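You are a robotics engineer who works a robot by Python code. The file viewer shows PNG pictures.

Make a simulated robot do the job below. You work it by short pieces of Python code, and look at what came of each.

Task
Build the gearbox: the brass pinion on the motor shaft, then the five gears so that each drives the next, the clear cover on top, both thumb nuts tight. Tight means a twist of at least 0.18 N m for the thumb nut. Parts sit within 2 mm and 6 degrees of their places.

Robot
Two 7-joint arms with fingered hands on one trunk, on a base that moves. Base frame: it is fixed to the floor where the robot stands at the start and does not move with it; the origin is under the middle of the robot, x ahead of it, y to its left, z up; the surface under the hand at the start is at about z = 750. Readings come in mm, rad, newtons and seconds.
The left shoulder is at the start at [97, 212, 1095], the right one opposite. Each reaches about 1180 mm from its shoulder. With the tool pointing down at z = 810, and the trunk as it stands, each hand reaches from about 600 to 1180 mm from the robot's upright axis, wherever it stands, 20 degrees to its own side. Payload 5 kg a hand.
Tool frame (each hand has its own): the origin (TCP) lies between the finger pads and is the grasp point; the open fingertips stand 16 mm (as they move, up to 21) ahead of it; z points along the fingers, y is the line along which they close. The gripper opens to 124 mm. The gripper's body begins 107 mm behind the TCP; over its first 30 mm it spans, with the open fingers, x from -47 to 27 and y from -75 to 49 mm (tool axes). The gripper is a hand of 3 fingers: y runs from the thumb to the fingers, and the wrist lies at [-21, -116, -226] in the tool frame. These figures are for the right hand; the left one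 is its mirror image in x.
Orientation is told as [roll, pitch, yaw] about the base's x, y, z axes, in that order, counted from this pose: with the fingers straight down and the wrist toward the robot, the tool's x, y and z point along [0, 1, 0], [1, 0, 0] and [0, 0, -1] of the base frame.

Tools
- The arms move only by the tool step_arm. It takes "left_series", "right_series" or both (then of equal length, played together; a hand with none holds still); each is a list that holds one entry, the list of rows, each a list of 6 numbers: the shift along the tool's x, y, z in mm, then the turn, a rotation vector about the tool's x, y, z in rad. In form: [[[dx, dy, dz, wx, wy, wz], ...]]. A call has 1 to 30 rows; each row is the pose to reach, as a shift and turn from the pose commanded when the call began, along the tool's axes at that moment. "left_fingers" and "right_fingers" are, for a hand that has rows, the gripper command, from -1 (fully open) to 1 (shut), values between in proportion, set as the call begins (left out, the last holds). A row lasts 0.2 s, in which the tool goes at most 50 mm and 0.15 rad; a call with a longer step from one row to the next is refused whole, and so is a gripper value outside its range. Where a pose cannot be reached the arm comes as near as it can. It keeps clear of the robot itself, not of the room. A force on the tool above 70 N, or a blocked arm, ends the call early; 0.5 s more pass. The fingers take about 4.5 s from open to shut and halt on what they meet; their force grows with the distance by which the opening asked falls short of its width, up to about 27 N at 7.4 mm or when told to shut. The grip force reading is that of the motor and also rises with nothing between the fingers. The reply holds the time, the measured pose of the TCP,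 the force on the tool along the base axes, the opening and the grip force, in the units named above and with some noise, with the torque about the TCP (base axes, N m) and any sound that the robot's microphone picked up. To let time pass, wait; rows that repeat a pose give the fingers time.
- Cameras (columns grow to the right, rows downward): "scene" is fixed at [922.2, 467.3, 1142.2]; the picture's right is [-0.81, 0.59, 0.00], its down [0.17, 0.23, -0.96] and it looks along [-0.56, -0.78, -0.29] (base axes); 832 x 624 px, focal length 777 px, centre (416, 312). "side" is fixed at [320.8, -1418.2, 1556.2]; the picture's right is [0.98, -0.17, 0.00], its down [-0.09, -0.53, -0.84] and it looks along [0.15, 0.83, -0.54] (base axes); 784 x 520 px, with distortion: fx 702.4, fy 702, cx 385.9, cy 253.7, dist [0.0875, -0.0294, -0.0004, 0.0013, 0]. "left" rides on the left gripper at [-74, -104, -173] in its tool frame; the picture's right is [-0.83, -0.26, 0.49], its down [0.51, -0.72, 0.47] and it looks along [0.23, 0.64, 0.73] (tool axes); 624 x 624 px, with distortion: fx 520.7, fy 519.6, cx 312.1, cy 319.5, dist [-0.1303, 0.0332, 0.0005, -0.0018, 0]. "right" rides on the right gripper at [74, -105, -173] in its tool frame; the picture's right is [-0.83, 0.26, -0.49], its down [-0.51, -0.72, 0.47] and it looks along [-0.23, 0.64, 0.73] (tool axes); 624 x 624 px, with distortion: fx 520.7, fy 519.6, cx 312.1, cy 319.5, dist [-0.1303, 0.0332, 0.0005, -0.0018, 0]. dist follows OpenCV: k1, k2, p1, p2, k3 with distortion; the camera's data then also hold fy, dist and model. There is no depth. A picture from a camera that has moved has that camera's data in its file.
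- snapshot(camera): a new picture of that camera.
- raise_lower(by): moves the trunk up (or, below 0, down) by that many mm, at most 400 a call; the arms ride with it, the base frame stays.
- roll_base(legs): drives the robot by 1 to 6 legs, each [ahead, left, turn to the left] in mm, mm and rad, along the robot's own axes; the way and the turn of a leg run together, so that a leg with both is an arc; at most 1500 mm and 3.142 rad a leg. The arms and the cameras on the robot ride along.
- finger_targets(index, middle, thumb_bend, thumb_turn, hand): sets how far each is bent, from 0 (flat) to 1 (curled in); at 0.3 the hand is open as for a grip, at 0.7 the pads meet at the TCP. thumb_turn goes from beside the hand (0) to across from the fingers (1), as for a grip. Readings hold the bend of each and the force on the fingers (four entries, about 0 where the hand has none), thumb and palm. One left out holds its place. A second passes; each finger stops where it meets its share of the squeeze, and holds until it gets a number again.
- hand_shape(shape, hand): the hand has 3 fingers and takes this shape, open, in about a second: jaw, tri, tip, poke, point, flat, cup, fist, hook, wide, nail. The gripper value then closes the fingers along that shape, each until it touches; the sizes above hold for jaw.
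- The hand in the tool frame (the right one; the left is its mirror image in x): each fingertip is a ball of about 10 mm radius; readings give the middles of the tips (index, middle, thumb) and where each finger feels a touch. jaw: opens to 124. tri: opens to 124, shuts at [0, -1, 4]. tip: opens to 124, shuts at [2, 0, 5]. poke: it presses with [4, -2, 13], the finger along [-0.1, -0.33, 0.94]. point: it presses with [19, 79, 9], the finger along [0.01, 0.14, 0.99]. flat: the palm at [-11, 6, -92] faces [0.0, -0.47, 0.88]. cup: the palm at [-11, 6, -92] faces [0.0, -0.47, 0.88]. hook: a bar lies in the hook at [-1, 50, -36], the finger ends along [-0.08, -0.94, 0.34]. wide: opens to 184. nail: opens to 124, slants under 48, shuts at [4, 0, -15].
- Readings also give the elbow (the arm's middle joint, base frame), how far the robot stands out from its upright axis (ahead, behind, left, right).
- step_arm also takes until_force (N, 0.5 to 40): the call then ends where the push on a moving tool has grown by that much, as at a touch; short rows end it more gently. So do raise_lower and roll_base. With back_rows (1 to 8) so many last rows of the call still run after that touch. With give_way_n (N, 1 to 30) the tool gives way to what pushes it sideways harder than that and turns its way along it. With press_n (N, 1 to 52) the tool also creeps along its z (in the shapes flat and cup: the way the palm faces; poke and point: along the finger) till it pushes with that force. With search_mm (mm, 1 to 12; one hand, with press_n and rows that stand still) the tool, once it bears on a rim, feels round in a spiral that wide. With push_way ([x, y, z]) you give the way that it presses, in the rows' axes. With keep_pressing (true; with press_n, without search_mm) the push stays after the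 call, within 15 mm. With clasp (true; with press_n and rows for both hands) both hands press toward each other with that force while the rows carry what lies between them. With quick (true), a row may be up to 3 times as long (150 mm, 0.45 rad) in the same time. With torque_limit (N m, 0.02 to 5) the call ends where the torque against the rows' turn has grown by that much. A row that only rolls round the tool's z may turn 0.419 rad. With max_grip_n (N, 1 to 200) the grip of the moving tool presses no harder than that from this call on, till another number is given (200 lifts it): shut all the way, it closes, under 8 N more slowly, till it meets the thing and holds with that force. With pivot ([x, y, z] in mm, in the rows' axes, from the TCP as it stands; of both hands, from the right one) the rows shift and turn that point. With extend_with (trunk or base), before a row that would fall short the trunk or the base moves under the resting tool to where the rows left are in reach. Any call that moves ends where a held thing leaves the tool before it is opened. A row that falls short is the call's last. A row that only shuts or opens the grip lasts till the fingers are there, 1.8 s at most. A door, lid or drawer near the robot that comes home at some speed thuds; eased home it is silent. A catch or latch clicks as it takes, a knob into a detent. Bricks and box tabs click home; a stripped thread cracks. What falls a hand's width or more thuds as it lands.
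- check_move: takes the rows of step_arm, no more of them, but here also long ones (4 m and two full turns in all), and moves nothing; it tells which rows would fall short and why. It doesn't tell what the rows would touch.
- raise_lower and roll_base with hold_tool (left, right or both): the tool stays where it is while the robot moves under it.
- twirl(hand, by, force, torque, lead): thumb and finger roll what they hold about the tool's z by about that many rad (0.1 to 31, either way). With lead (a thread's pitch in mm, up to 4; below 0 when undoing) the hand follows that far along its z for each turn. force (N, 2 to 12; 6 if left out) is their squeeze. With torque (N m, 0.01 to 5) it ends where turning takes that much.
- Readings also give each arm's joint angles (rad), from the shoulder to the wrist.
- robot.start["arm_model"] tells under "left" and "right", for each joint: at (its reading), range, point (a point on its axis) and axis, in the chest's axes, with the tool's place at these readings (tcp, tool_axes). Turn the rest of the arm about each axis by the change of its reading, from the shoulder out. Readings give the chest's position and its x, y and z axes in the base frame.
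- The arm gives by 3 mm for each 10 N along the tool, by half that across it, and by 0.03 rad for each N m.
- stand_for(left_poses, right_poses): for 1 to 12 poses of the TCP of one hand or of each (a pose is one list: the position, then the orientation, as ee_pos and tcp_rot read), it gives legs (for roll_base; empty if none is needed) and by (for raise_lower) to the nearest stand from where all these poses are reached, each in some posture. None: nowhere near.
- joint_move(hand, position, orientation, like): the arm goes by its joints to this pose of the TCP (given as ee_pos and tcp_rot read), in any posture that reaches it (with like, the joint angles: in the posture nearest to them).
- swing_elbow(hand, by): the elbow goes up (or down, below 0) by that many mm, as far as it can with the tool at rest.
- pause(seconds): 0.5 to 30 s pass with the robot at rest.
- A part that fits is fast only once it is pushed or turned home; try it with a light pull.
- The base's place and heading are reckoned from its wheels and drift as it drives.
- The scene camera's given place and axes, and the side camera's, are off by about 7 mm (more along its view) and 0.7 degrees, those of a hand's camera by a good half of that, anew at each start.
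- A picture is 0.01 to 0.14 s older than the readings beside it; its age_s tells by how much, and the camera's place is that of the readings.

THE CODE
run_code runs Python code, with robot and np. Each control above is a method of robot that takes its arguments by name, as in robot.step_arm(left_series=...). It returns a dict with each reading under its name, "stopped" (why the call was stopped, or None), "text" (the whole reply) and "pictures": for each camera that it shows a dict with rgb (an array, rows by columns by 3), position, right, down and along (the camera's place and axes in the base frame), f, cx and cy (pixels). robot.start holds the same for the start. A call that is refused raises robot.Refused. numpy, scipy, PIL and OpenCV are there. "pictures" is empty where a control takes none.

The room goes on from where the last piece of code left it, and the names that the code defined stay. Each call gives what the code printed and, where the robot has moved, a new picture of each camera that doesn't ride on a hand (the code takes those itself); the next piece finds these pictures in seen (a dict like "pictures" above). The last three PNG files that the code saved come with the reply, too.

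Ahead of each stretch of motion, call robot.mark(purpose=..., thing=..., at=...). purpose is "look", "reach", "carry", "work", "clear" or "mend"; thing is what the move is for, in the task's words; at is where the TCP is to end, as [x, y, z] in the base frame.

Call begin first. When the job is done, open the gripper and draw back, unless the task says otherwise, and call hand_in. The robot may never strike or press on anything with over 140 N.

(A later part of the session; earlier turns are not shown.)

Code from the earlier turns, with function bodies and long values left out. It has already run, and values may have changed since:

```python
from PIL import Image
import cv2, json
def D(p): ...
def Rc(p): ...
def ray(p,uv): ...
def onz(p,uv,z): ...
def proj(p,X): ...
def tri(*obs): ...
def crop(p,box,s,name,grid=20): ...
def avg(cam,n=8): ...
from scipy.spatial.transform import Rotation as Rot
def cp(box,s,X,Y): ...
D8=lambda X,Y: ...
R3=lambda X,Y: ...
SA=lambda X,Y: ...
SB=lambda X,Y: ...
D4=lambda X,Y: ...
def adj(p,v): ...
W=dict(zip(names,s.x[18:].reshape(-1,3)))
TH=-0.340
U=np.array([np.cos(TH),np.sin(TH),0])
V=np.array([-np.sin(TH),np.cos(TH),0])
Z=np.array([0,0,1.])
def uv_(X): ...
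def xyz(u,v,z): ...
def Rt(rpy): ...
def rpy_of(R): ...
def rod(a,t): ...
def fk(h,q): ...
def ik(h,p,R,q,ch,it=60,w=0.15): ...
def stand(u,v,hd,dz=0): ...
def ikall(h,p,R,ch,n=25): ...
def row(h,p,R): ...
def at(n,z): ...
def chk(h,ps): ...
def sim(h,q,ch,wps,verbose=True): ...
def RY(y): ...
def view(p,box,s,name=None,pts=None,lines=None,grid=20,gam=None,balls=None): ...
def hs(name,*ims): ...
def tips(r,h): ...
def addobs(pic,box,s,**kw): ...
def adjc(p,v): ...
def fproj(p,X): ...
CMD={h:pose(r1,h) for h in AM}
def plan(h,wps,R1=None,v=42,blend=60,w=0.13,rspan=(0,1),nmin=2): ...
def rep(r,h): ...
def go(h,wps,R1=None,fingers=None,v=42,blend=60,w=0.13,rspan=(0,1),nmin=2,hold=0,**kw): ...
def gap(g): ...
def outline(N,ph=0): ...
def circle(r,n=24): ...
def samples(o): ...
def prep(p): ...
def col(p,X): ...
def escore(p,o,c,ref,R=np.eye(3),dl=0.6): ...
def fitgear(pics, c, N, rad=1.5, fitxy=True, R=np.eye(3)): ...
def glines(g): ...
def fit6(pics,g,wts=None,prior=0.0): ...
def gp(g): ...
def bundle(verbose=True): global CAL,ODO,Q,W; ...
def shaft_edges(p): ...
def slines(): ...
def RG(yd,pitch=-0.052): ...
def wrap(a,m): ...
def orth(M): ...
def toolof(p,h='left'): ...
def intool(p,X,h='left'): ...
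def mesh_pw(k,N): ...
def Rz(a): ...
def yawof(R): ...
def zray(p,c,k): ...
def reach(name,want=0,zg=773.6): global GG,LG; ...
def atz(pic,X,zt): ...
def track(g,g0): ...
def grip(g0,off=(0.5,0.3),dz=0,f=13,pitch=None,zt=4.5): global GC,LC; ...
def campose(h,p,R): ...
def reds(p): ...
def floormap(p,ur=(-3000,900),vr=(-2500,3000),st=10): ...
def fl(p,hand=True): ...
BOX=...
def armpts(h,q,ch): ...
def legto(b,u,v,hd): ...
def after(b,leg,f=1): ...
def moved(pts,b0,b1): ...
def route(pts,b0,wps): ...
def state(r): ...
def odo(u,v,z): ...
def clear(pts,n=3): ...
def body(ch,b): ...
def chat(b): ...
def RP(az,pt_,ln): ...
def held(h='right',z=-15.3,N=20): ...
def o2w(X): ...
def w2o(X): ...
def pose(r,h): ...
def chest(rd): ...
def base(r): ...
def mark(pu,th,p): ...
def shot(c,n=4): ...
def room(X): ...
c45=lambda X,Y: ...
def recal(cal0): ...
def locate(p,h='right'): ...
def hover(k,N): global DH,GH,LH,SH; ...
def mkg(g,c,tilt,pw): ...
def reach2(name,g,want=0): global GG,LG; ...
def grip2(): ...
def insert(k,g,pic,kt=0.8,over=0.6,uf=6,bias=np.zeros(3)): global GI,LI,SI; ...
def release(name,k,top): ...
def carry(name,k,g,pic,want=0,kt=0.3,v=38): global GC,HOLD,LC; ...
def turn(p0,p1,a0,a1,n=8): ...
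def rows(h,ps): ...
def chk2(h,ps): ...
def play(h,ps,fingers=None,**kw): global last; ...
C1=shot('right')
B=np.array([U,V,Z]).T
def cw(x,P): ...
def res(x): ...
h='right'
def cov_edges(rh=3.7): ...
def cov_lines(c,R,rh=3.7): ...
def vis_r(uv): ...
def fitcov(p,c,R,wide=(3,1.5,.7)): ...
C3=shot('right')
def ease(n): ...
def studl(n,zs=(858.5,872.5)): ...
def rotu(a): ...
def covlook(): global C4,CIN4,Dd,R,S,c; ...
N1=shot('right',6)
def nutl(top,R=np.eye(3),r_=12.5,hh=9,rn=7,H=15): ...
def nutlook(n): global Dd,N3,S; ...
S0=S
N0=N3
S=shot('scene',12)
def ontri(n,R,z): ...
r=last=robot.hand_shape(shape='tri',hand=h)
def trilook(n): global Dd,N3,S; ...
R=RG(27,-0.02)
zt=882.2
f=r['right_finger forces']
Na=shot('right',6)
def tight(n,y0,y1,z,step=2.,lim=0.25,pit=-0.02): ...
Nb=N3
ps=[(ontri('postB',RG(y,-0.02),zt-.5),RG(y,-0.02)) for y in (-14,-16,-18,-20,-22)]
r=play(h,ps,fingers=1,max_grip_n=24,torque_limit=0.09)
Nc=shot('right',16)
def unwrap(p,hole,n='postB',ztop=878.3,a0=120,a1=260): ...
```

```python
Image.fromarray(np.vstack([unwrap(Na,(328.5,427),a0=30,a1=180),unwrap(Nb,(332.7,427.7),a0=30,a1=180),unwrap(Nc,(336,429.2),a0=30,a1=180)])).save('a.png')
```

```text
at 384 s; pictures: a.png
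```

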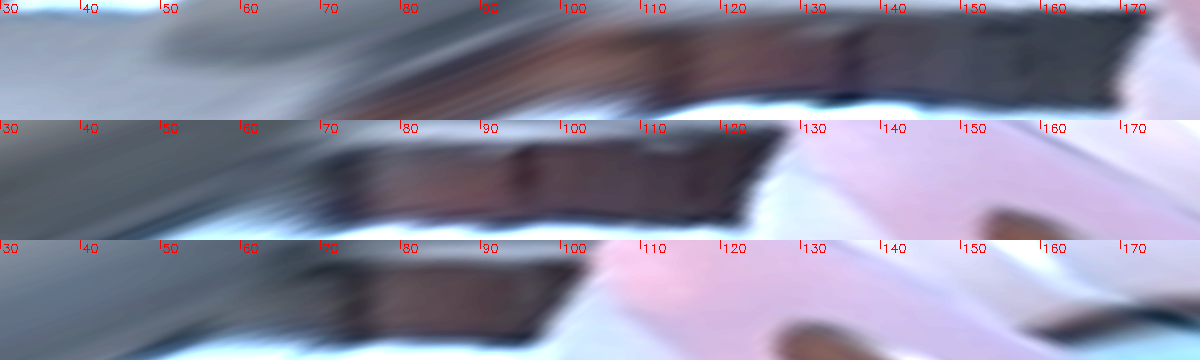

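```python
zt=881.4
def P(n,y,z,pit=-0.02): return (ontri(n,RG(y,pit),z),RG(y,pit))
r=play(h,[P('postB',-22,882.5)]*2+[P('postB',y,z) for y,z in[(-17,882.5),(-10,882.5),(-3,882.3),(4,882),(11,881.8),(17,881.6),(20,zt)]],fingers=gap(33))
r=play(h,[P('postB',20,zt)]*4,fingers=1,max_grip_n=27)
f=r['right_finger forces'];Na=shot('right',10)
if min(f[0],f[1],f[4])>4:
    r=tight('postB',20,-4,zt,step=3,lim=0.27)
trilook('postB')
```

```text
t 389.1 stop None | uvz [ 614.  -310.6  881.2] err [-1.1  0.9 -0.2] [ 0.001 -0.007 -0.005] F [-0.1 -0.  -0.4] T [-0.01  0.01 -0.02] gap 33.4 grip 0.1 [0.0, 0.0, 0.0, 0.0, 0.0, 0.1] tips [[12.0, 25.8, 4.4], [-12.1, 26.5, 5.1], [-0.6, -28.4, 2.5]]
    {"right joints allow a turn about the tool's z of": [2.443, -3.491]}
t 390.9 stop None | uvz [ 613.9 -309.2  880.6] err [-1.2  2.3 -0.8] [ 0.003 -0.006 -0.005] F [-0.3  1.5  0.7] T [ 0.   -0.01  0.09] gap 16.2 grip 26.8 [11.8, 14.3, 0.1, 0.0, 23.8, 0.0] tips [[12.5, 14.2, 5.4], [-13.1, 17.8, 5.4], [-0.3, -19.3, 3.1]]
    {'left_mean force': [0.0, -0.09, -0.09], 'right_mean force': [0.91, 0.53, -0.09], 'right_touch': [[5.8, 11.8, 4.1], [-8.5, 11.9, 4.4], [-0.4, -12.3, 2.8]], "right joints allow a turn about the tool's z of": [2.443, -3.491]}
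t 393.2 stop None | uvz [ 614.7 -305.6  880.8] err [-0.4  5.5 -0.6] [ 0.006 -0.004  0.005] F [2.8 7.6 1.1] T [-0.03 -0.05  0.27] gap 15.3 grip 26.9 [13.2, 18.6, 0.1, 0.1, 22.4, 0.0] tips [[11.4, 12.8, 3.7], [-12.5, 20.9, 4.6], [-1.8, -19.6, 2.8]]
    {'right_touch': [[6.4, 7.0, 4.0], [-11.7, 14.5, 5.1], [-2.5, -10.8, 2.5]], "right joints allow a turn about the tool's z of": [2.269, -3.84]}
yaw -3.7 Tz [-0.05, -0.04, 0.27] []
tips rel axis [array([12.2, 16.1, -1. ]), array([18.8, -8.3, -1.9]), array([-21.,   5.,  -1.])]
at 393 s; pictures: scene, side, a.png
```

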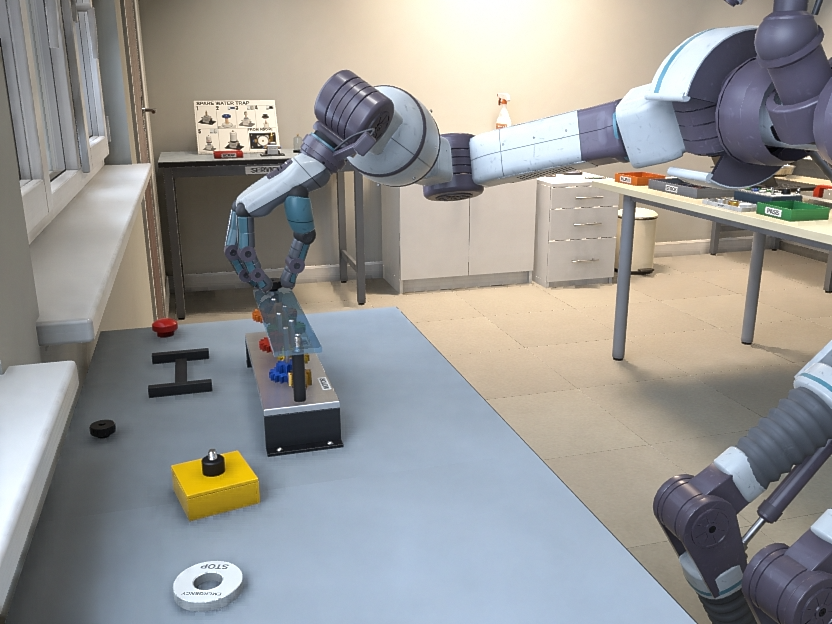

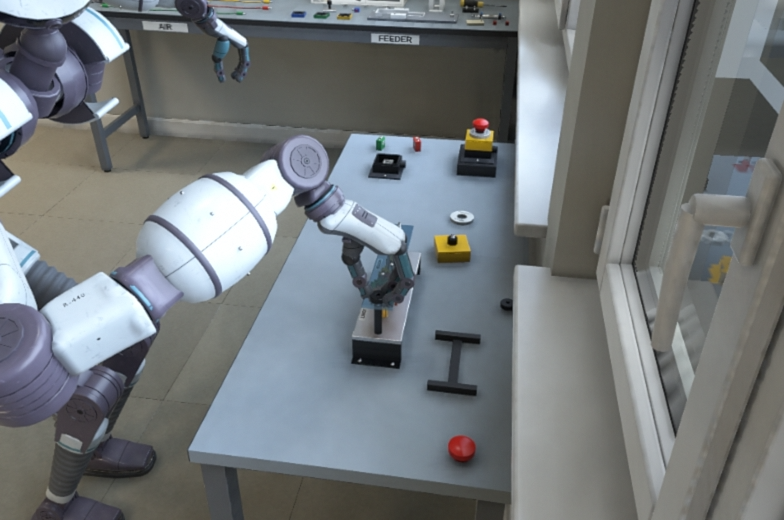

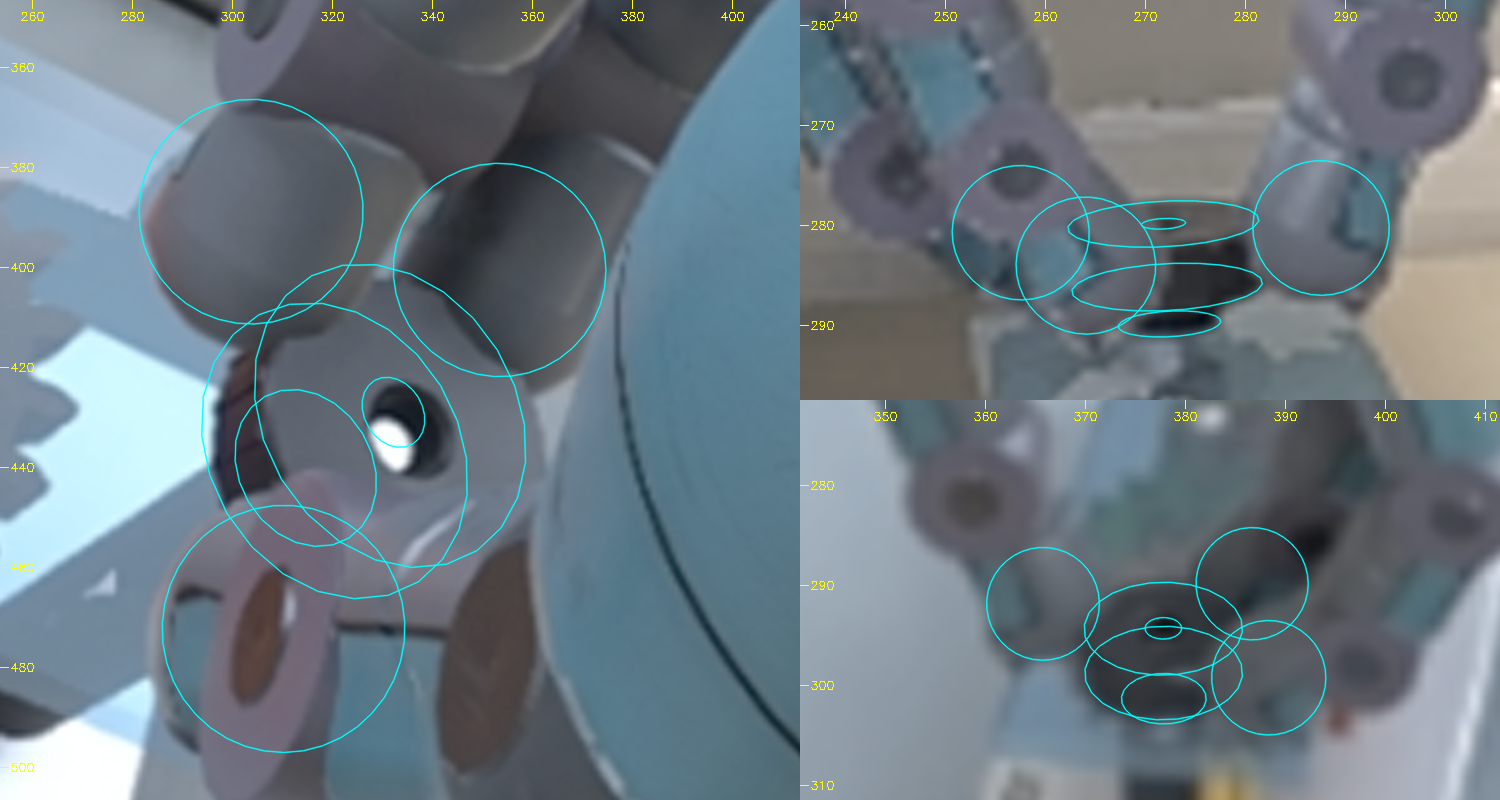

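```python
Nd=shot('right',16)
def holepx(p,box=(305,405,360,450)):
    g=p['rgb'][box[1]:box[3],box[0]:box[2]].astype(float).mean(2);m=g>200;yy,xx=np.nonzero(m);return np.array([xx.mean()+box[0]+3.9,yy.mean()+box[1]-3.0])
print(holepx(Nb),holepx(Nc),holepx(Na),holepx(Nd))
Image.fromarray(np.vstack([unwrap(p_,holepx(p_),a0=30,a1=180) for p_ in (Nb,Nc,Na,Nd)])).save('a.png')
def boxl(b):
    b=np.array(b,float).reshape(3,2);L=[]
    for ax in range(3):
        o=[i for i in range(3) if i!=ax]
        for i in(0,1):
            for j in(0,1):
                P_=np.zeros((12,3));P_[:,ax]=np.linspace(*b[ax],12);P_[:,o[0]]=b[o[0],i];P_[:,o[1]]=b[o[1],j];L.append(P_@B.T)
    return L
L=boxl((835,882,-400,-186,845,877))+[np.linspace(xyz(882,-350,750.5),xyz(882,-100,750.5),12)]+nutl(W['nut1'],r_=13)
hs('b.png',view(C1,(0,0,400,330),2.2,lines=L,grid=50),view(C3,(0,0,400,330),2.2,lines=L,grid=50))
view(S,(0,150,260,480),3.3,'c.png',lines=L+boxl((835,882,-38,100,845,877)));
```

```text
[332.923 427.512] [336.193 429.049] [330.411 429.289] [335.71  432.476]
at 393 s; pictures: a.png, b.png, c.png
```

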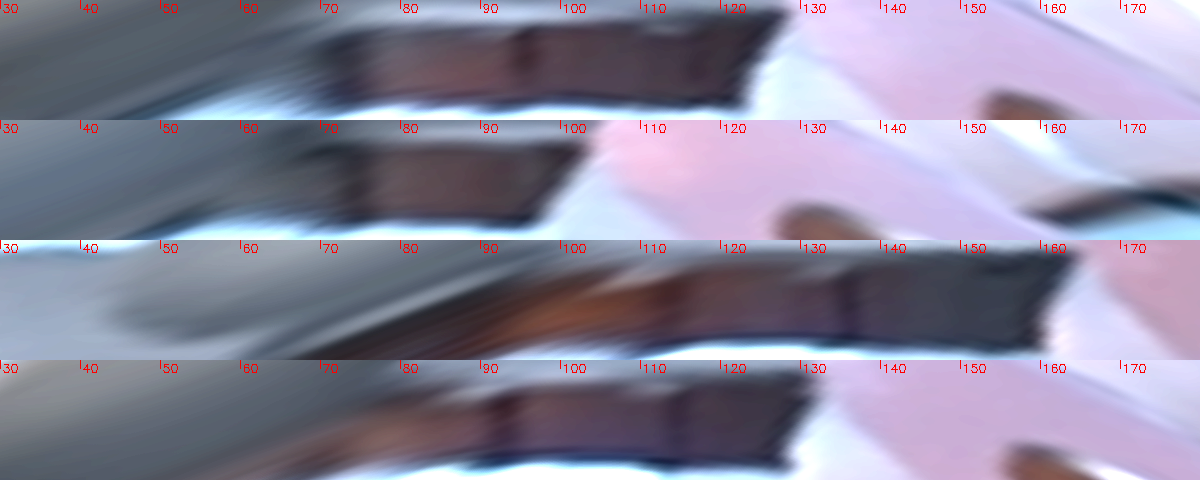

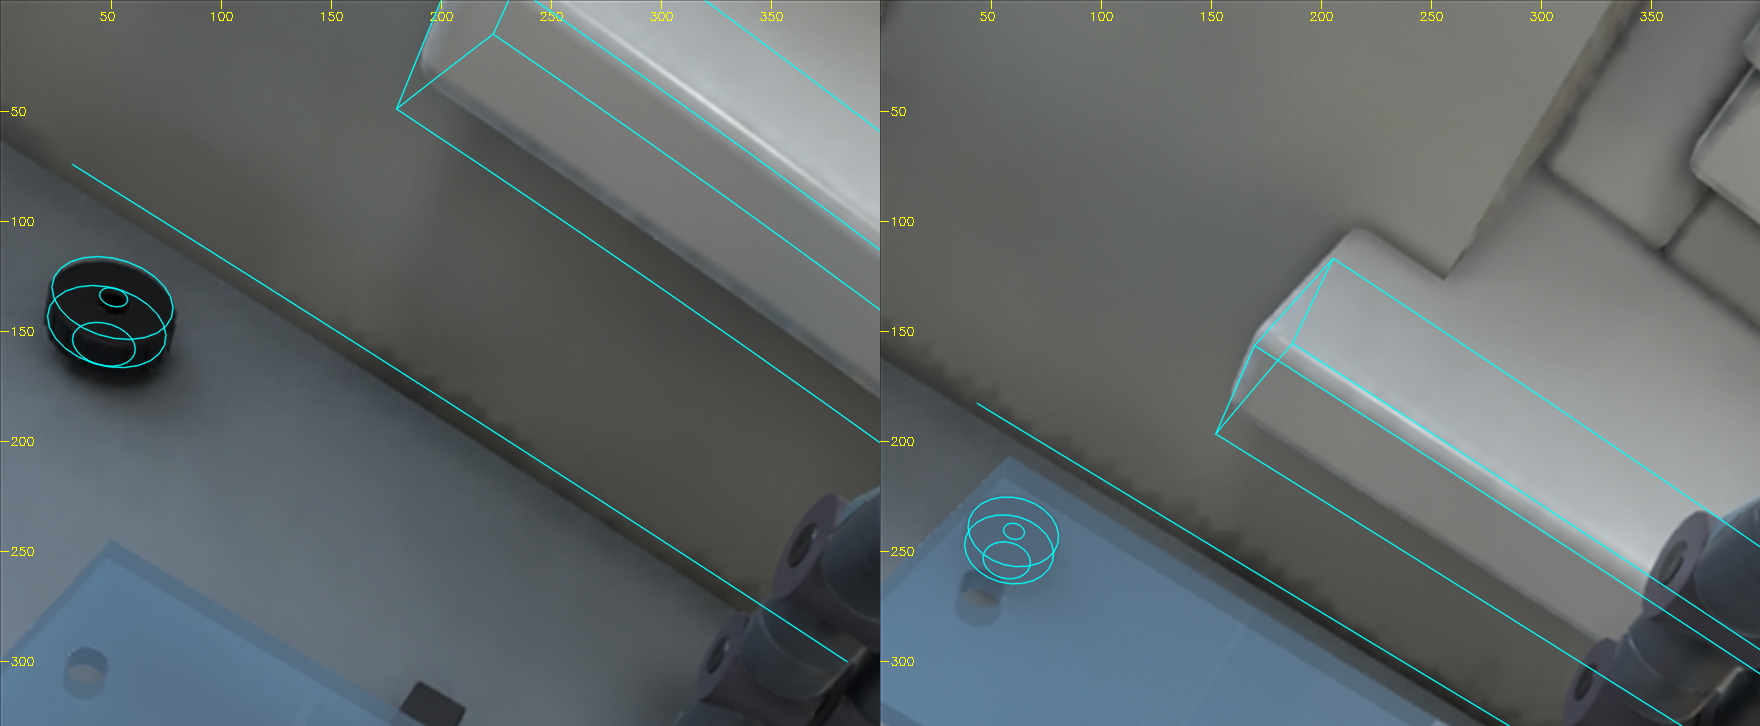

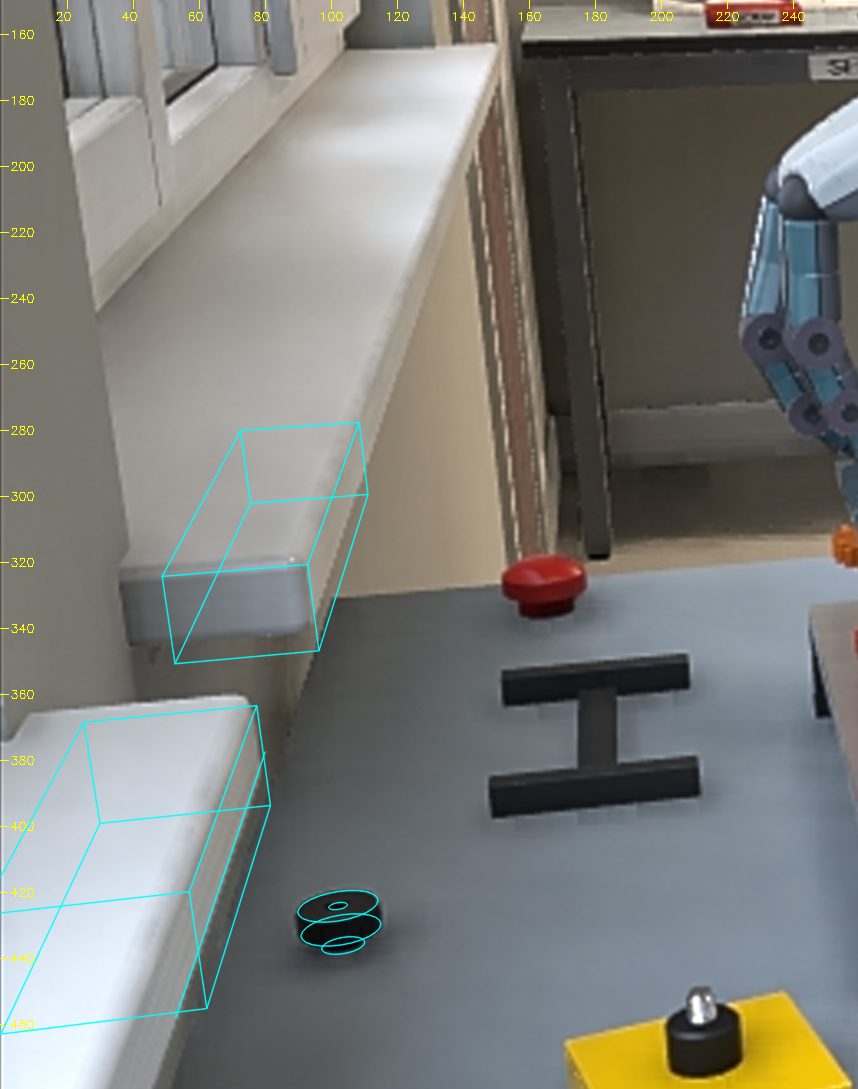

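```python
HM=[('itip',(4.5,29,-15),9.5),('iDIP',(6,46,-16),12),('iPIP',(9,62,-46),15),('iMCP',(12,36,-100),17),('mMCP',(-20,38,-100),18),('mPIP',(-16,42,-38),16),('mDIP',(-13,6,-36),13),
('ttip',(3,-30,-16),9.5),('tIP',(3,-50,-18),14),('t2',(0,-46,-60),17),('t3',(-2,-42,-90),23),('t4',(-4,-40,-118),24),
('p1',(-26,15,-122),20),('p2',(8,15,-122),20),('p3',(-28,-20,-142),22),('p4',(5,-20,-142),22),('p5',(-15,-60,-168),38),('p6',(-18,-85,-195),40),('wr',(-21,-116,-226),58),('cam',(74,-105,-173),28)]
def hpts(p,R): return [(n,p+R@np.array(x,float),r_) for n,x,r_ in HM]
t_,R_=toolof(N0,h);q=proj(S0,t_);view(S0,(q[0]-70,q[1]-210,q[0]+130,q[1]+20),4,'a.png',balls=[(x,r_) for _,x,r_ in hpts(t_,R_)])
BOX['wall']=(894,1000,-3000,3000,0,2500);BOX['sill']=(835,900,-42,1500,849,882);BOX['sill2']=(835,900,-1700,-185,849,882);BOX['ybox']=(675,755,-5,75,750,800)
def clr(pts,skip=('table',),n=3):
    X=np.array([uv_(p) for _,p,_ in pts]);r_=np.array([r for _,_,r in pts]);out=[]
    for k,b in BOX.items():
        if k in skip: continue
        b=np.array(b).reshape(3,2);d=np.linalg.norm(np.maximum(0,np.maximum(b[:,0]-X,X-b[:,1])),axis=1)-r_;i=d.argmin();out.append((int(d[i]),k,pts[i][0]))
    return sorted(out)[:n]
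PC=np.array([3.8,-0.8,-15.3])
def RL(y,l): return RG(y,-0.04)@Rot.from_rotvec([0,-np.radians(l),0]).as_matrix()
q0=np.array(last['right_joint angles']);ch=chest(last)
for y in(40,50,60,70,80):
    for l in(0,10,15,20,25):
        R=RL(y,l);p=at('nut1',762)-R@PC;q,e,m,el=ik(h,p,R,q0,ch)
        print(y,l,uv_(-R[:,2]).round(2),clr(hpts(p,R)),round(e,1),round(m,2),clr(armpts(h,q,ch)[:-12],n=1))
```

```text
40 0 [-0.03 -0.03  1.  ] [(-15, 'sill2', 'p3'), (0, 'wall', 'mPIP'), (33, 'gearbox', 'cam')] 0.0 0.78 [(58, 'gearbox', 'rlink')]
40 10 [-0.14  0.11  0.98] [(2, 'wall', 'mPIP'), (3, 'sill2', 'p3'), (11, 'gearbox', 'cam')] 0.0 0.8 [(62, 'gearbox', 'rlink')]
40 15 [-0.2   0.17  0.97] [(0, 'gearbox', 'cam'), (3, 'wall', 'mPIP'), (14, 'sill2', 'p3')] 0.0 0.81 [(63, 'gearbox', 'rlink')]
40 20 [-0.25  0.24  0.94] [(-11, 'gearbox', 'cam'), (5, 'wall', 'mPIP'), (25, 'sill2', 'p3')] 0.0 0.81 [(63, 'gearbox', 'rlink')]
40 25 [-0.3   0.3   0.91] [(-19, 'gearbox', 'cam'), (6, 'wall', 'mPIP'), (30, 'sill', 'iMCP')] 0.0 0.81 [(62, 'gearbox', 'rlink')]
50 0 [-0.03 -0.03  1.  ] [(-15, 'sill2', 'p3'), (1, 'wall', 'mMCP'), (37, 'gearbox', 'cam')] 0.0 0.75 [(51, 'gearbox', 'rlink')]
50 10 [-0.16  0.08  0.98] [(0, 'sill2', 'p3'), (5, 'wall', 'mPIP'), (12, 'gearbox', 'cam')] 0.0 0.79 [(61, 'gearbox', 'rlink')]
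50 15 [-0.22  0.14  0.97] [(0, 'gearbox', 'cam'), (7, 'wall', 'mPIP'), (10, 'sill2', 'p3')] 0.0 0.81 [(65, 'gearbox', 'rlink')]
50 20 [-0.29  0.19  0.94] [(-12, 'gearbox', 'cam'), (9, 'wall', 'mPIP'), (21, 'sill2', 'p3')] 0.0 0.82 [(67, 'gearbox', 'rlink')]
50 25 [-0.35  0.24  0.91] [(-21, 'gearbox', 'cam'), (10, 'wall', 'mPIP'), (32, 'sill', 'iMCP')] 0.0 0.83 [(68, 'gearbox', 'rlink')]
60 0 [-0.02 -0.03  1.  ] [(-13, 'sill2', 'p3'), (3, 'wall', 'mMCP'), (44, 'gearbox', 'cam')] 0.0 0.7 [(43, 'gearbox', 'rlink')]
60 10 [-0.17  0.05  0.98] [(-1, 'sill2', 'p3'), (9, 'wall', 'mPIP'), (17, 'gearbox', 'cam')] 0.0 0.77 [(56, 'gearbox', 'rlink')]
60 15 [-0.24  0.1   0.97] [(3, 'gearbox', 'cam'), (6, 'sill2', 'p3'), (11, 'wall', 'mPIP')] 0.0 0.8 [(63, 'gearbox', 'rlink')]
60 20 [-0.31  0.14  0.94] [(-9, 'gearbox', 'cam'), (13, 'wall', 'mPIP'), (16, 'sill2', 'p3')] 0.0 0.82 [(68, 'gearbox', 'rlink')]
60 25 [-0.38  0.18  0.91] [(-19, 'gearbox', 'cam'), (16, 'wall', 'mPIP'), (27, 'sill2', 'p3')] 0.0 0.84 [(73, 'gearbox', 'rlink')]
70 0 [-0.01 -0.04  1.  ] [(-15, 'sill2', 't4'), (7, 'wall', 'mMCP'), (49, 'sill', 'iMCP')] 0.0 0.57 [(39, 'gearbox', 'rlink')]
70 10 [-0.18  0.02  0.98] [(-2, 'sill2', 'p3'), (15, 'wall', 'mPIP'), (26, 'gearbox', 'cam')] 0.0 0.73 [(49, 'gearbox', 'rlink')]
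70 15 [-0.26  0.05  0.97] [(3, 'sill2', 'p3'), (12, 'gearbox', 'cam'), (17, 'wall', 'mPIP')] 0.0 0.77 [(57, 'gearbox', 'rlink')]
70 20 [-0.33  0.08  0.94] [(-1, 'gearbox', 'cam'), (12, 'sill2', 'p3'), (19, 'wall', 'mPIP')] 0.0 0.81 [(65, 'gearbox', 'rlink')]
70 25 [-0.41  0.11  0.91] [(-11, 'gearbox', 'cam'), (21, 'sill2', 'p3'), (22, 'wall', 'mPIP')] 0.0 0.84 [(73, 'gearbox', 'rlink')]
80 0 [-0.01 -0.04  1.  ] [(-23, 'sill2', 't4'), (0, 'wall', 'wr'), (49, 'sill', 'iMCP')] 0.0 0.25 [(57, 'gearbox', 'rlink')]
80 10 [-0.18 -0.01  0.98] [(-5, 'sill2', 't4'), (21, 'wall', 'mPIP'), (38, 'gearbox', 'cam')] 0.0 0.68 [(41, 'gearbox', 'rlink')]
80 15 [-0.26  0.01  0.97] [(0, 'sill2', 'p3'), (23, 'wall', 'mPIP'), (24, 'gearbox', 'cam')] 0.0 0.73 [(48, 'gearbox', 'rlink')]
80 20 [-0.34  0.02  0.94] [(7, 'sill2', 'p3'), (11, 'gearbox', 'cam'), (26, 'wall', 'mPIP')] 0.0 0.77 [(57, 'gearbox', 'rlink')]
80 25 [-0.42  0.04  0.91] [(0, 'gearbox', 'cam'), (16, 'sill2', 'p3'), (28, 'wall', 'mPIP')] 0.0 0.81 [(67, 'gearbox', 'rlink')]
at 393 s; pictures: a.png
```

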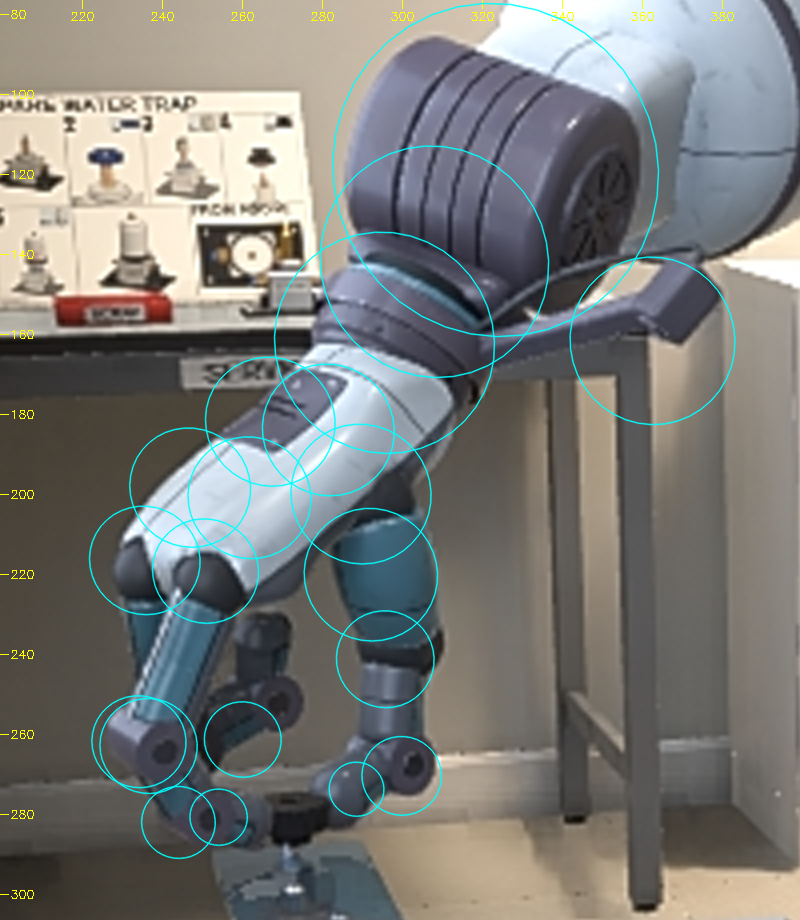

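```python
HM[-1]=('cam',(76,-111,-180),24)
BOX['gearbox']=(574,658,-340,-40,750,802);BOX['gears']=(583,654,-300,-90,800,849);BOX['cov']=(589,644,-324,-52,800,865);BOX['nB']=(602,630,-325,-297,860,880);BOX['nA']=(612,621,-70,-60,860,876)
R1=RL(70,20);pg=at('nut1',762.5)-R1@PC;ph=pg-R1[:,2]*26
print(uv_(pg),uv_(ph))
c0=CMD[h];pa=xyz(640,-290,912);Ra=RG(8,-0.03)
CMD[h]=(pa,Ra);ps=plan(h,[xyz(775,-150,885),ph],R1,v=24,blend=90,rspan=(0,.75));CMD[h]=c0
q=q0
for p,R in ps+[(pg,R1)]:
    q,e,m,el=ik(h,p,R,q,ch,it=14);print(uv_(p).round(),clr(hpts(p,R)),round(m,2),clr(armpts(h,q,ch)[:-12],n=1))
print(chk2(h,[(pa,Ra)]+ps+[(pg,R1)]))
pA=at('postA',890)-R1@PC
print(chk2(h,[(pa,Ra),(pg,R1),(xyz(760,-120,900),R1),(pA,R1),(pA,RG(70,-.04))]))
```

```text
[ 842.607 -144.122  749.465] [ 833.916 -141.998  773.877]
[ 643. -287.  911.] [(34, 'nB', 'tIP'), (48, 'cov', 'tIP'), (64, 'gears', 'tIP')] 0.61 [(230, 'tlegR', 'relbow')]
[ 653. -277.  909.] [(32, 'nB', 'tIP'), (46, 'cov', 'tIP'), (62, 'gears', 'tIP')] 0.65 [(229, 'tlegR', 'relbow')]
[ 669. -260.  906.] [(33, 'nB', 'tIP'), (42, 'cov', 'tIP'), (58, 'gears', 'tIP')] 0.7 [(222, 'tlegR', 'relbow')]
[ 685. -244.  903.] [(37, 'nB', 'tIP'), (38, 'cov', 'tIP'), (54, 'gears', 'tIP')] 0.75 [(215, 'tlegR', 'relbow')]
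[ 700. -227.  900.] [(35, 'cov', 'tIP'), (48, 'nB', 'tIP'), (50, 'gears', 'tIP')] 0.8 [(206, 'tlegR', 'relbow')]
[ 716. -211.  897.] [(38, 'cov', 'tIP'), (49, 'gears', 'tIP'), (64, 'nB', 'tIP')] 0.85 [(198, 'tlegR', 'relbow')]
[ 732. -195.  892.] [(47, 'cov', 'tIP'), (52, 'gears', 'tIP'), (72, 'sill2', 'mPIP')] 0.9 [(190, 'tlegR', 'relbow')]
[ 749. -180.  885.] [(59, 'cov', 'tIP'), (60, 'gears', 'tIP'), (63, 'sill2', 'mPIP')] 0.93 [(181, 'tlegR', 'relbow')]
[ 765. -167.  874.] [(58, 'sill2', 'mPIP'), (71, 'gears', 'tIP'), (74, 'cov', 'tIP')] 0.96 [(173, 'tlegR', 'relbow')]
[ 780. -157.  861.] [(49, 'sill2', 'mDIP'), (59, 'sill', 'iPIP'), (76, 'wall', 'mPIP')] 0.97 [(165, 'tlegR', 'relbow')]
[ 794. -150.  844.] [(42, 'sill2', 'mDIP'), (44, 'sill', 'iPIP'), (67, 'wall', 'mPIP')] 0.93 [(153, 'nB', 'rlink')]
[ 807. -146.  825.] [(34, 'sill', 'iPIP'), (37, 'sill2', 'mDIP'), (55, 'wall', 'mPIP')] 0.9 [(136, 'nB', 'rlink')]
[ 818. -144.  804.] [(27, 'sill', 'iPIP'), (35, 'sill2', 'mDIP'), (44, 'wall', 'mPIP')] 0.87 [(121, 'nB', 'rlink')]
[ 827. -143.  787.] [(26, 'sill', 'iPIP'), (27, 'sill2', 't2'), (35, 'wall', 'mPIP')] 0.84 [(109, 'cov', 'rlink')]
[ 832. -142.  777.] [(23, 'sill2', 't3'), (30, 'wall', 'mPIP'), (31, 'cov', 'cam')] 0.83 [(101, 'cov', 'rlink')]
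[ 834. -142.  774.] [(21, 'sill2', 't3'), (28, 'wall', 'mPIP'), (29, 'cov', 'cam')] 0.82 [(98, 'cov', 'rlink')]
[ 843. -144.  749.] [(12, 'sill2', 'p3'), (16, 'cov', 'cam'), (19, 'wall', 'mPIP')] 0.8 [(85, 'cov', 'rlink')]
every row is in reach
every row is in reach
at 393 s; pictures: scene, side
```

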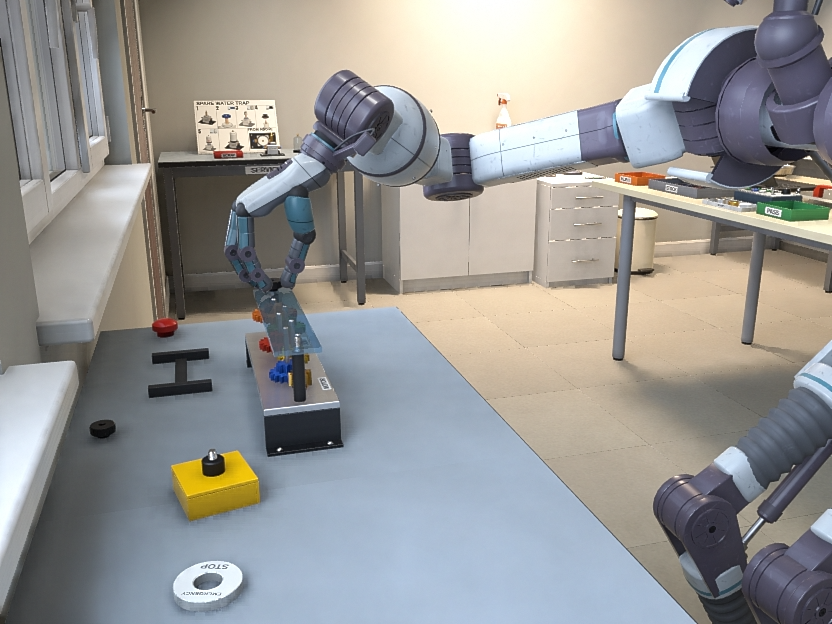

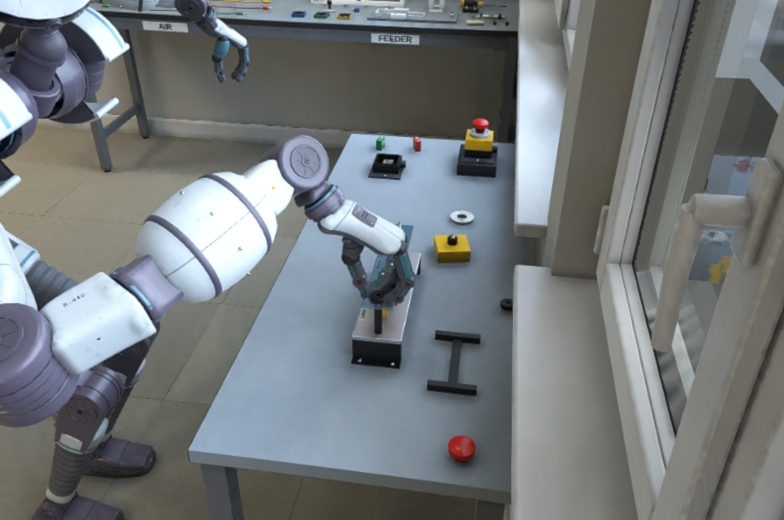

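```python
mark('clear','thumb nut',pa)
c0=CMD[h];rel=[(c0[0]+xyz(0,1.5,.7),c0[1])]*3
CMD[h]=rel[-1];rel+=plan(h,[c0[0]+Z*26,pa],Ra,v=18,blend=12);CMD[h]=c0
r=play(h,rel,fingers=gap(50),max_grip_n=8)
mark('reach','second thumb nut',pg)
r=last=robot.hand_shape(shape='nail',hand=h);rep(r,h)
r=go(h,[xyz(775,-150,885),ph],R1,v=21,blend=90,rspan=(0,.75),fingers=gap(38),hold=2)
N1=shot('right',6);S=shot('scene',6);Dd=shot('side',6);rN=r
L=nutl(W['nut1'],r_=13);bl=[(t,9.3) for t in tips(r,h)]
q=proj(N1,W['nut1']);a=view(N1,(q[0]-90,q[1]-140,q[0]+110,q[1]+80),4,lines=L,balls=bl,gam=.7)
q=proj(S,at('nut1',780));b=view(S,(q[0]-50,q[1]-75,q[0]+50,q[1]+35),8,lines=L,balls=bl,gam=.7,grid=10)
hs('a.png',a,b)
hb=[(x,r_) for _,x,r_ in hpts(*pose(r,h))]
hs('b.png',view(S,(20,150,360,470),2.7,balls=hb[-1:]),view(Dd,(340,130,580,370),3.6,balls=hb[-1:]));
```

```text
t 395.4 stop None | uvz [ 639.8 -289.2  910.9] err [-0.2  0.8 -1.1] [-0.    -0.    -0.007] F [ 1.1 -1.1 -0.5] T [-0.02 -0.02 -0.02] gap 49.7 grip 0.1 [0.0, 0.1, 0.1, 0.0, 0.1, 0.1] tips [[11.9, 34.8, 4.5], [-11.4, 34.8, 5.3], [-0.1, -35.6, 4.3]]
    {"right joints allow a turn about the tool's z of": [2.269, -3.491]}
t 396.3 stop None | uvz [ 639.6 -289.2  911.1] err [-0.4  0.8 -0.9] [-0.    -0.    -0.007] F [-0.8  1.   0.4] T [0. 0. 0.] gap 122.3 grip 0.1 [0.0, 0.0, 0.0, 0.0, 0.1, 0.0] tips [[1.0, 71.3, 3.0], [-13.6, -5.2, -51.1], [0.4, -71.1, 2.3]]
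t 400.4 stop None | uvz [ 833.8 -142.8  774.4] err [-0.1 -0.8  0.5] [ 0.005  0.    -0.006] F [0.3 0.  0.2] T [ 0.02  0.01 -0.01] gap 38.6 grip 0.2 [0.1, 0.0, 0.1, 0.1, 0.1, 0.0] tips [[4.1, 29.0, -14.3], [-12.4, -3.5, -57.3], [2.7, -30.2, -16.2]]
    {'left_mean force': [0.09, 0.25, -0.02], 'right_mean force': [0.36, 0.15, -0.02], "right joints allow a turn about the tool's z of": [3.142, -0.873]}
at 400 s; pictures: scene, side, a.png, b.png
```

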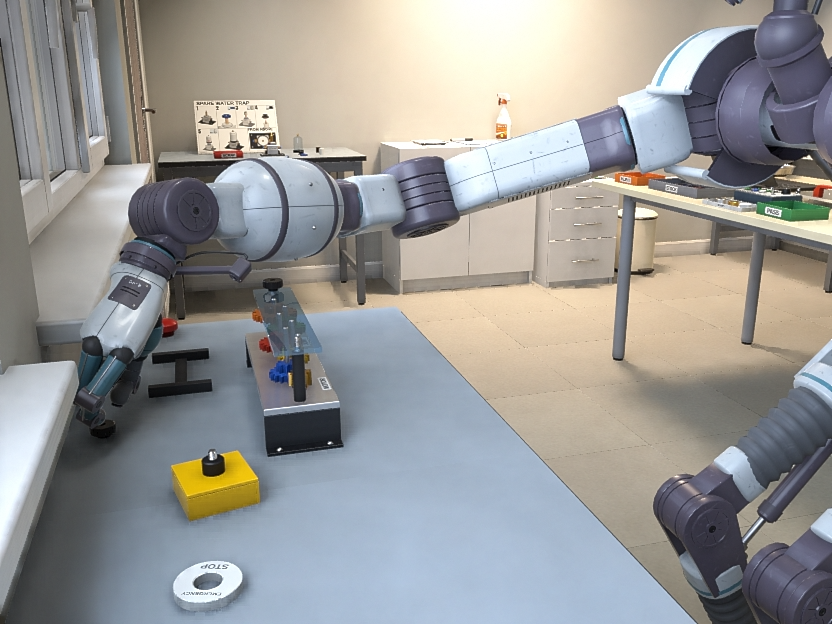

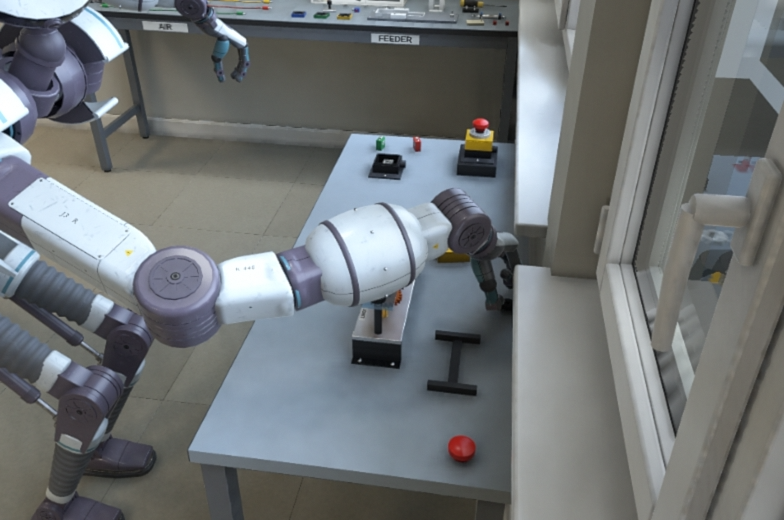

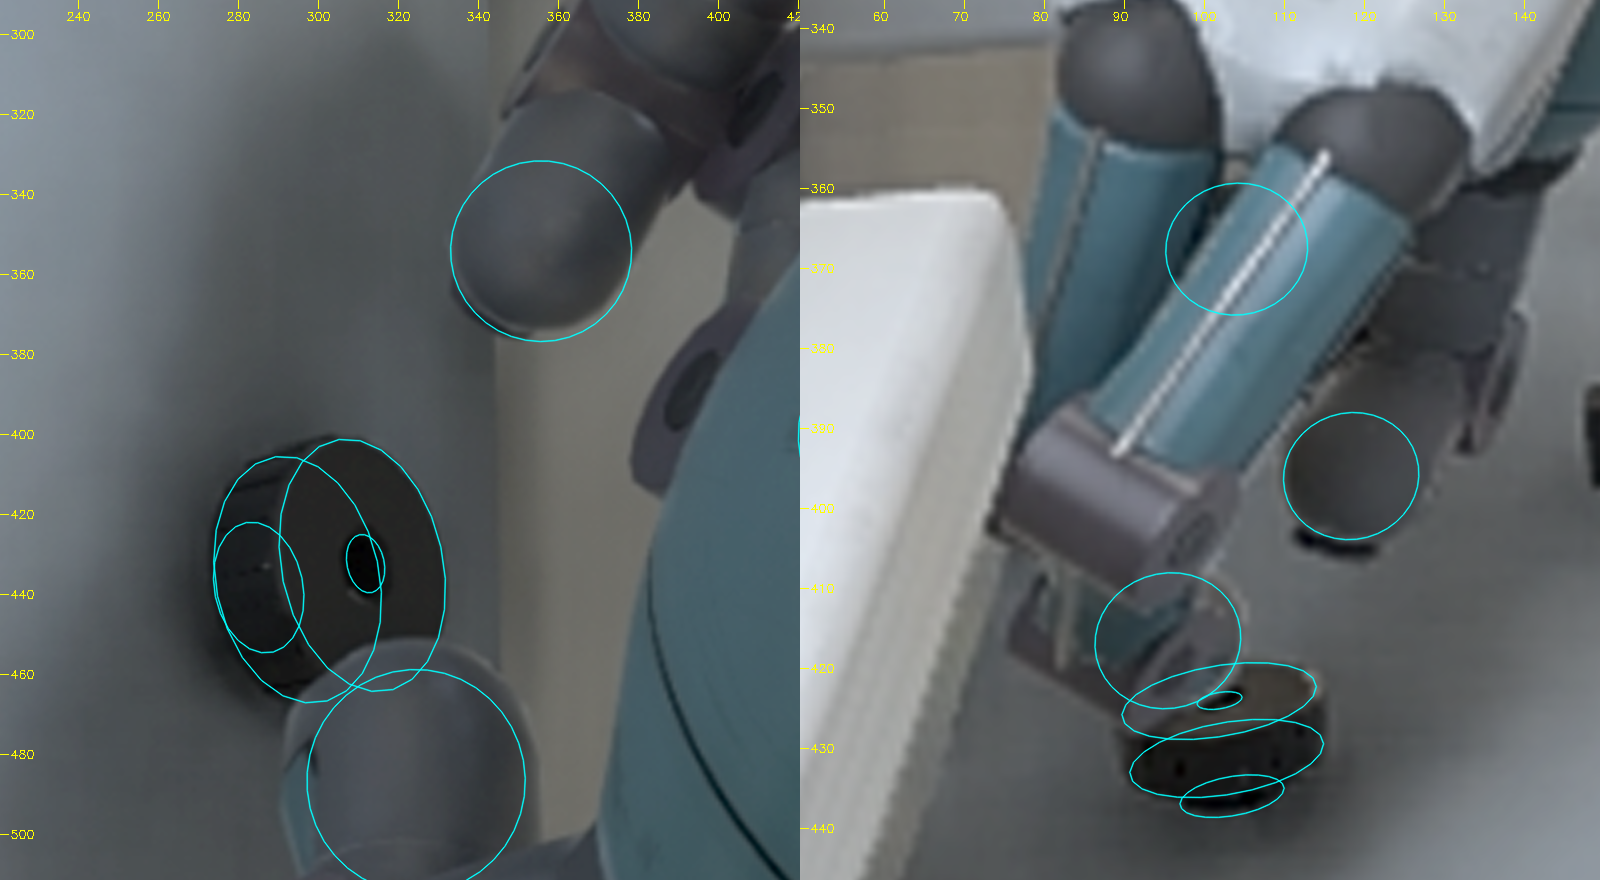

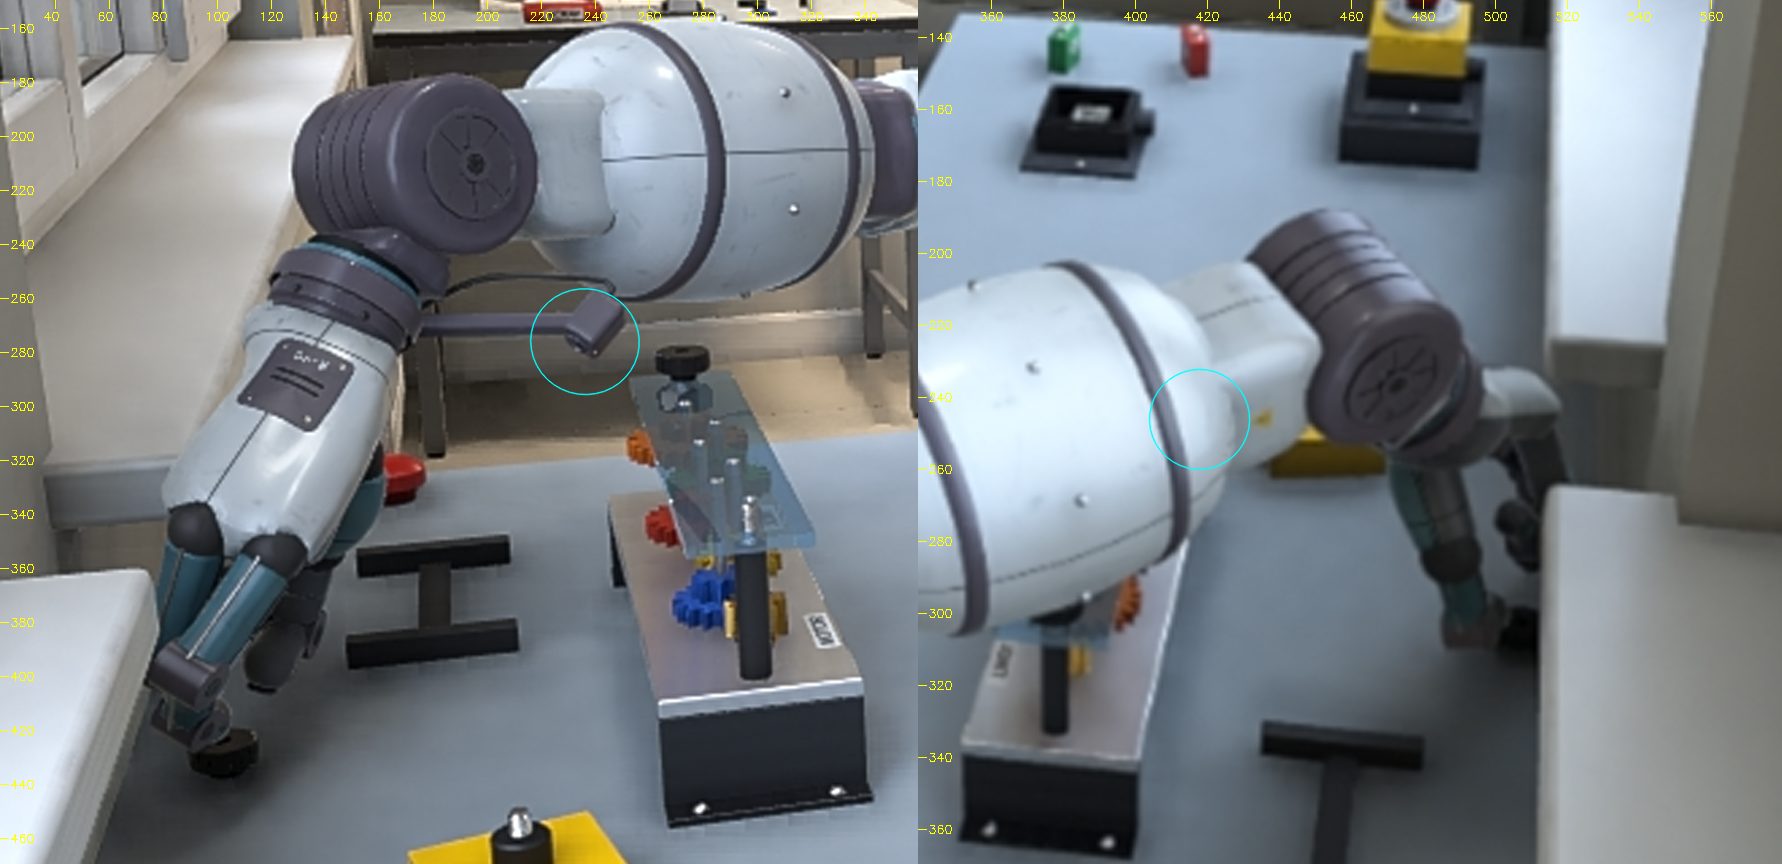

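```python
r=go(h,[pg+xyz(0,-.5,-.7)],v=7,until_force=3.5)
r=play(h,[CMD[h]]*4,fingers=1,max_grip_n=8)
N2=shot('right',6);S=shot('scene',6);Dd=shot('side',6)
L=nutl(W['nut1'],r_=13);bl=[(t,9.3) for t in tips(r,h)];print([uv_(t).round(1) for t in tips(r,h)])
q=proj(N2,W['nut1']);a=view(N2,(q[0]-80,q[1]-90,q[0]+80,q[1]+85),5,lines=L,balls=bl,gam=.6)
q=proj(S,at('nut1',780));b=view(S,(q[0]-50,q[1]-65,q[0]+50,q[1]+45),8,lines=L,balls=bl,gam=.7,grid=10)
hs('a.png',a,b);
```

```text
t 402.2 stop None | uvz [ 842.5 -145.1  748. ] err [-0.1 -0.5 -0.8] [ 0.007  0.001 -0.008] F [-1.  -0.6  0.6] T [ 0.01 -0.01 -0.01] gap 38.6 grip 0.0 [0.1, 0.0, 0.0, 0.1, 0.4, 0.0] tips [[4.1, 29.0, -14.3], [-12.4, -3.5, -57.3], [2.9, -29.4, -17.0]]
    {'right_touch': [None, None, [10.0, -22.1, -4.8]], "right joints allow a turn about the tool's z of": [2.967, -0.873]}
t 404.1 stop None | uvz [ 841.4 -143.6  747.7] err [-1.2  1.  -1.1] [ 0.005  0.    -0.006] F [-0.8  0.4  1.5] T [-0.01 -0.01  0.02] gap 20.7 grip 3.8 [4.9, 0.0, 0.0, 0.1, 4.4, 0.1] tips [[5.4, 19.6, -14.2], [-13.1, -3.7, -66.4], [2.7, -23.0, -15.6]]
    {'left_mean force': [0.03, -0.07, -0.12], 'right_mean force': [-0.15, -0.08, 0.91], 'right_touch': [[4.6, 11.4, -11.6], None, [3.3, -14.7, -13.4]], "right joints allow a turn about the tool's z of": [2.967, -0.873]}
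[array([ 838.7, -122.3,  760.1]), array([ 829.4, -146.4,  814.4]), array([ 825.8, -163. ,  760.4])]
at 404 s; pictures: scene, side, a.png
```

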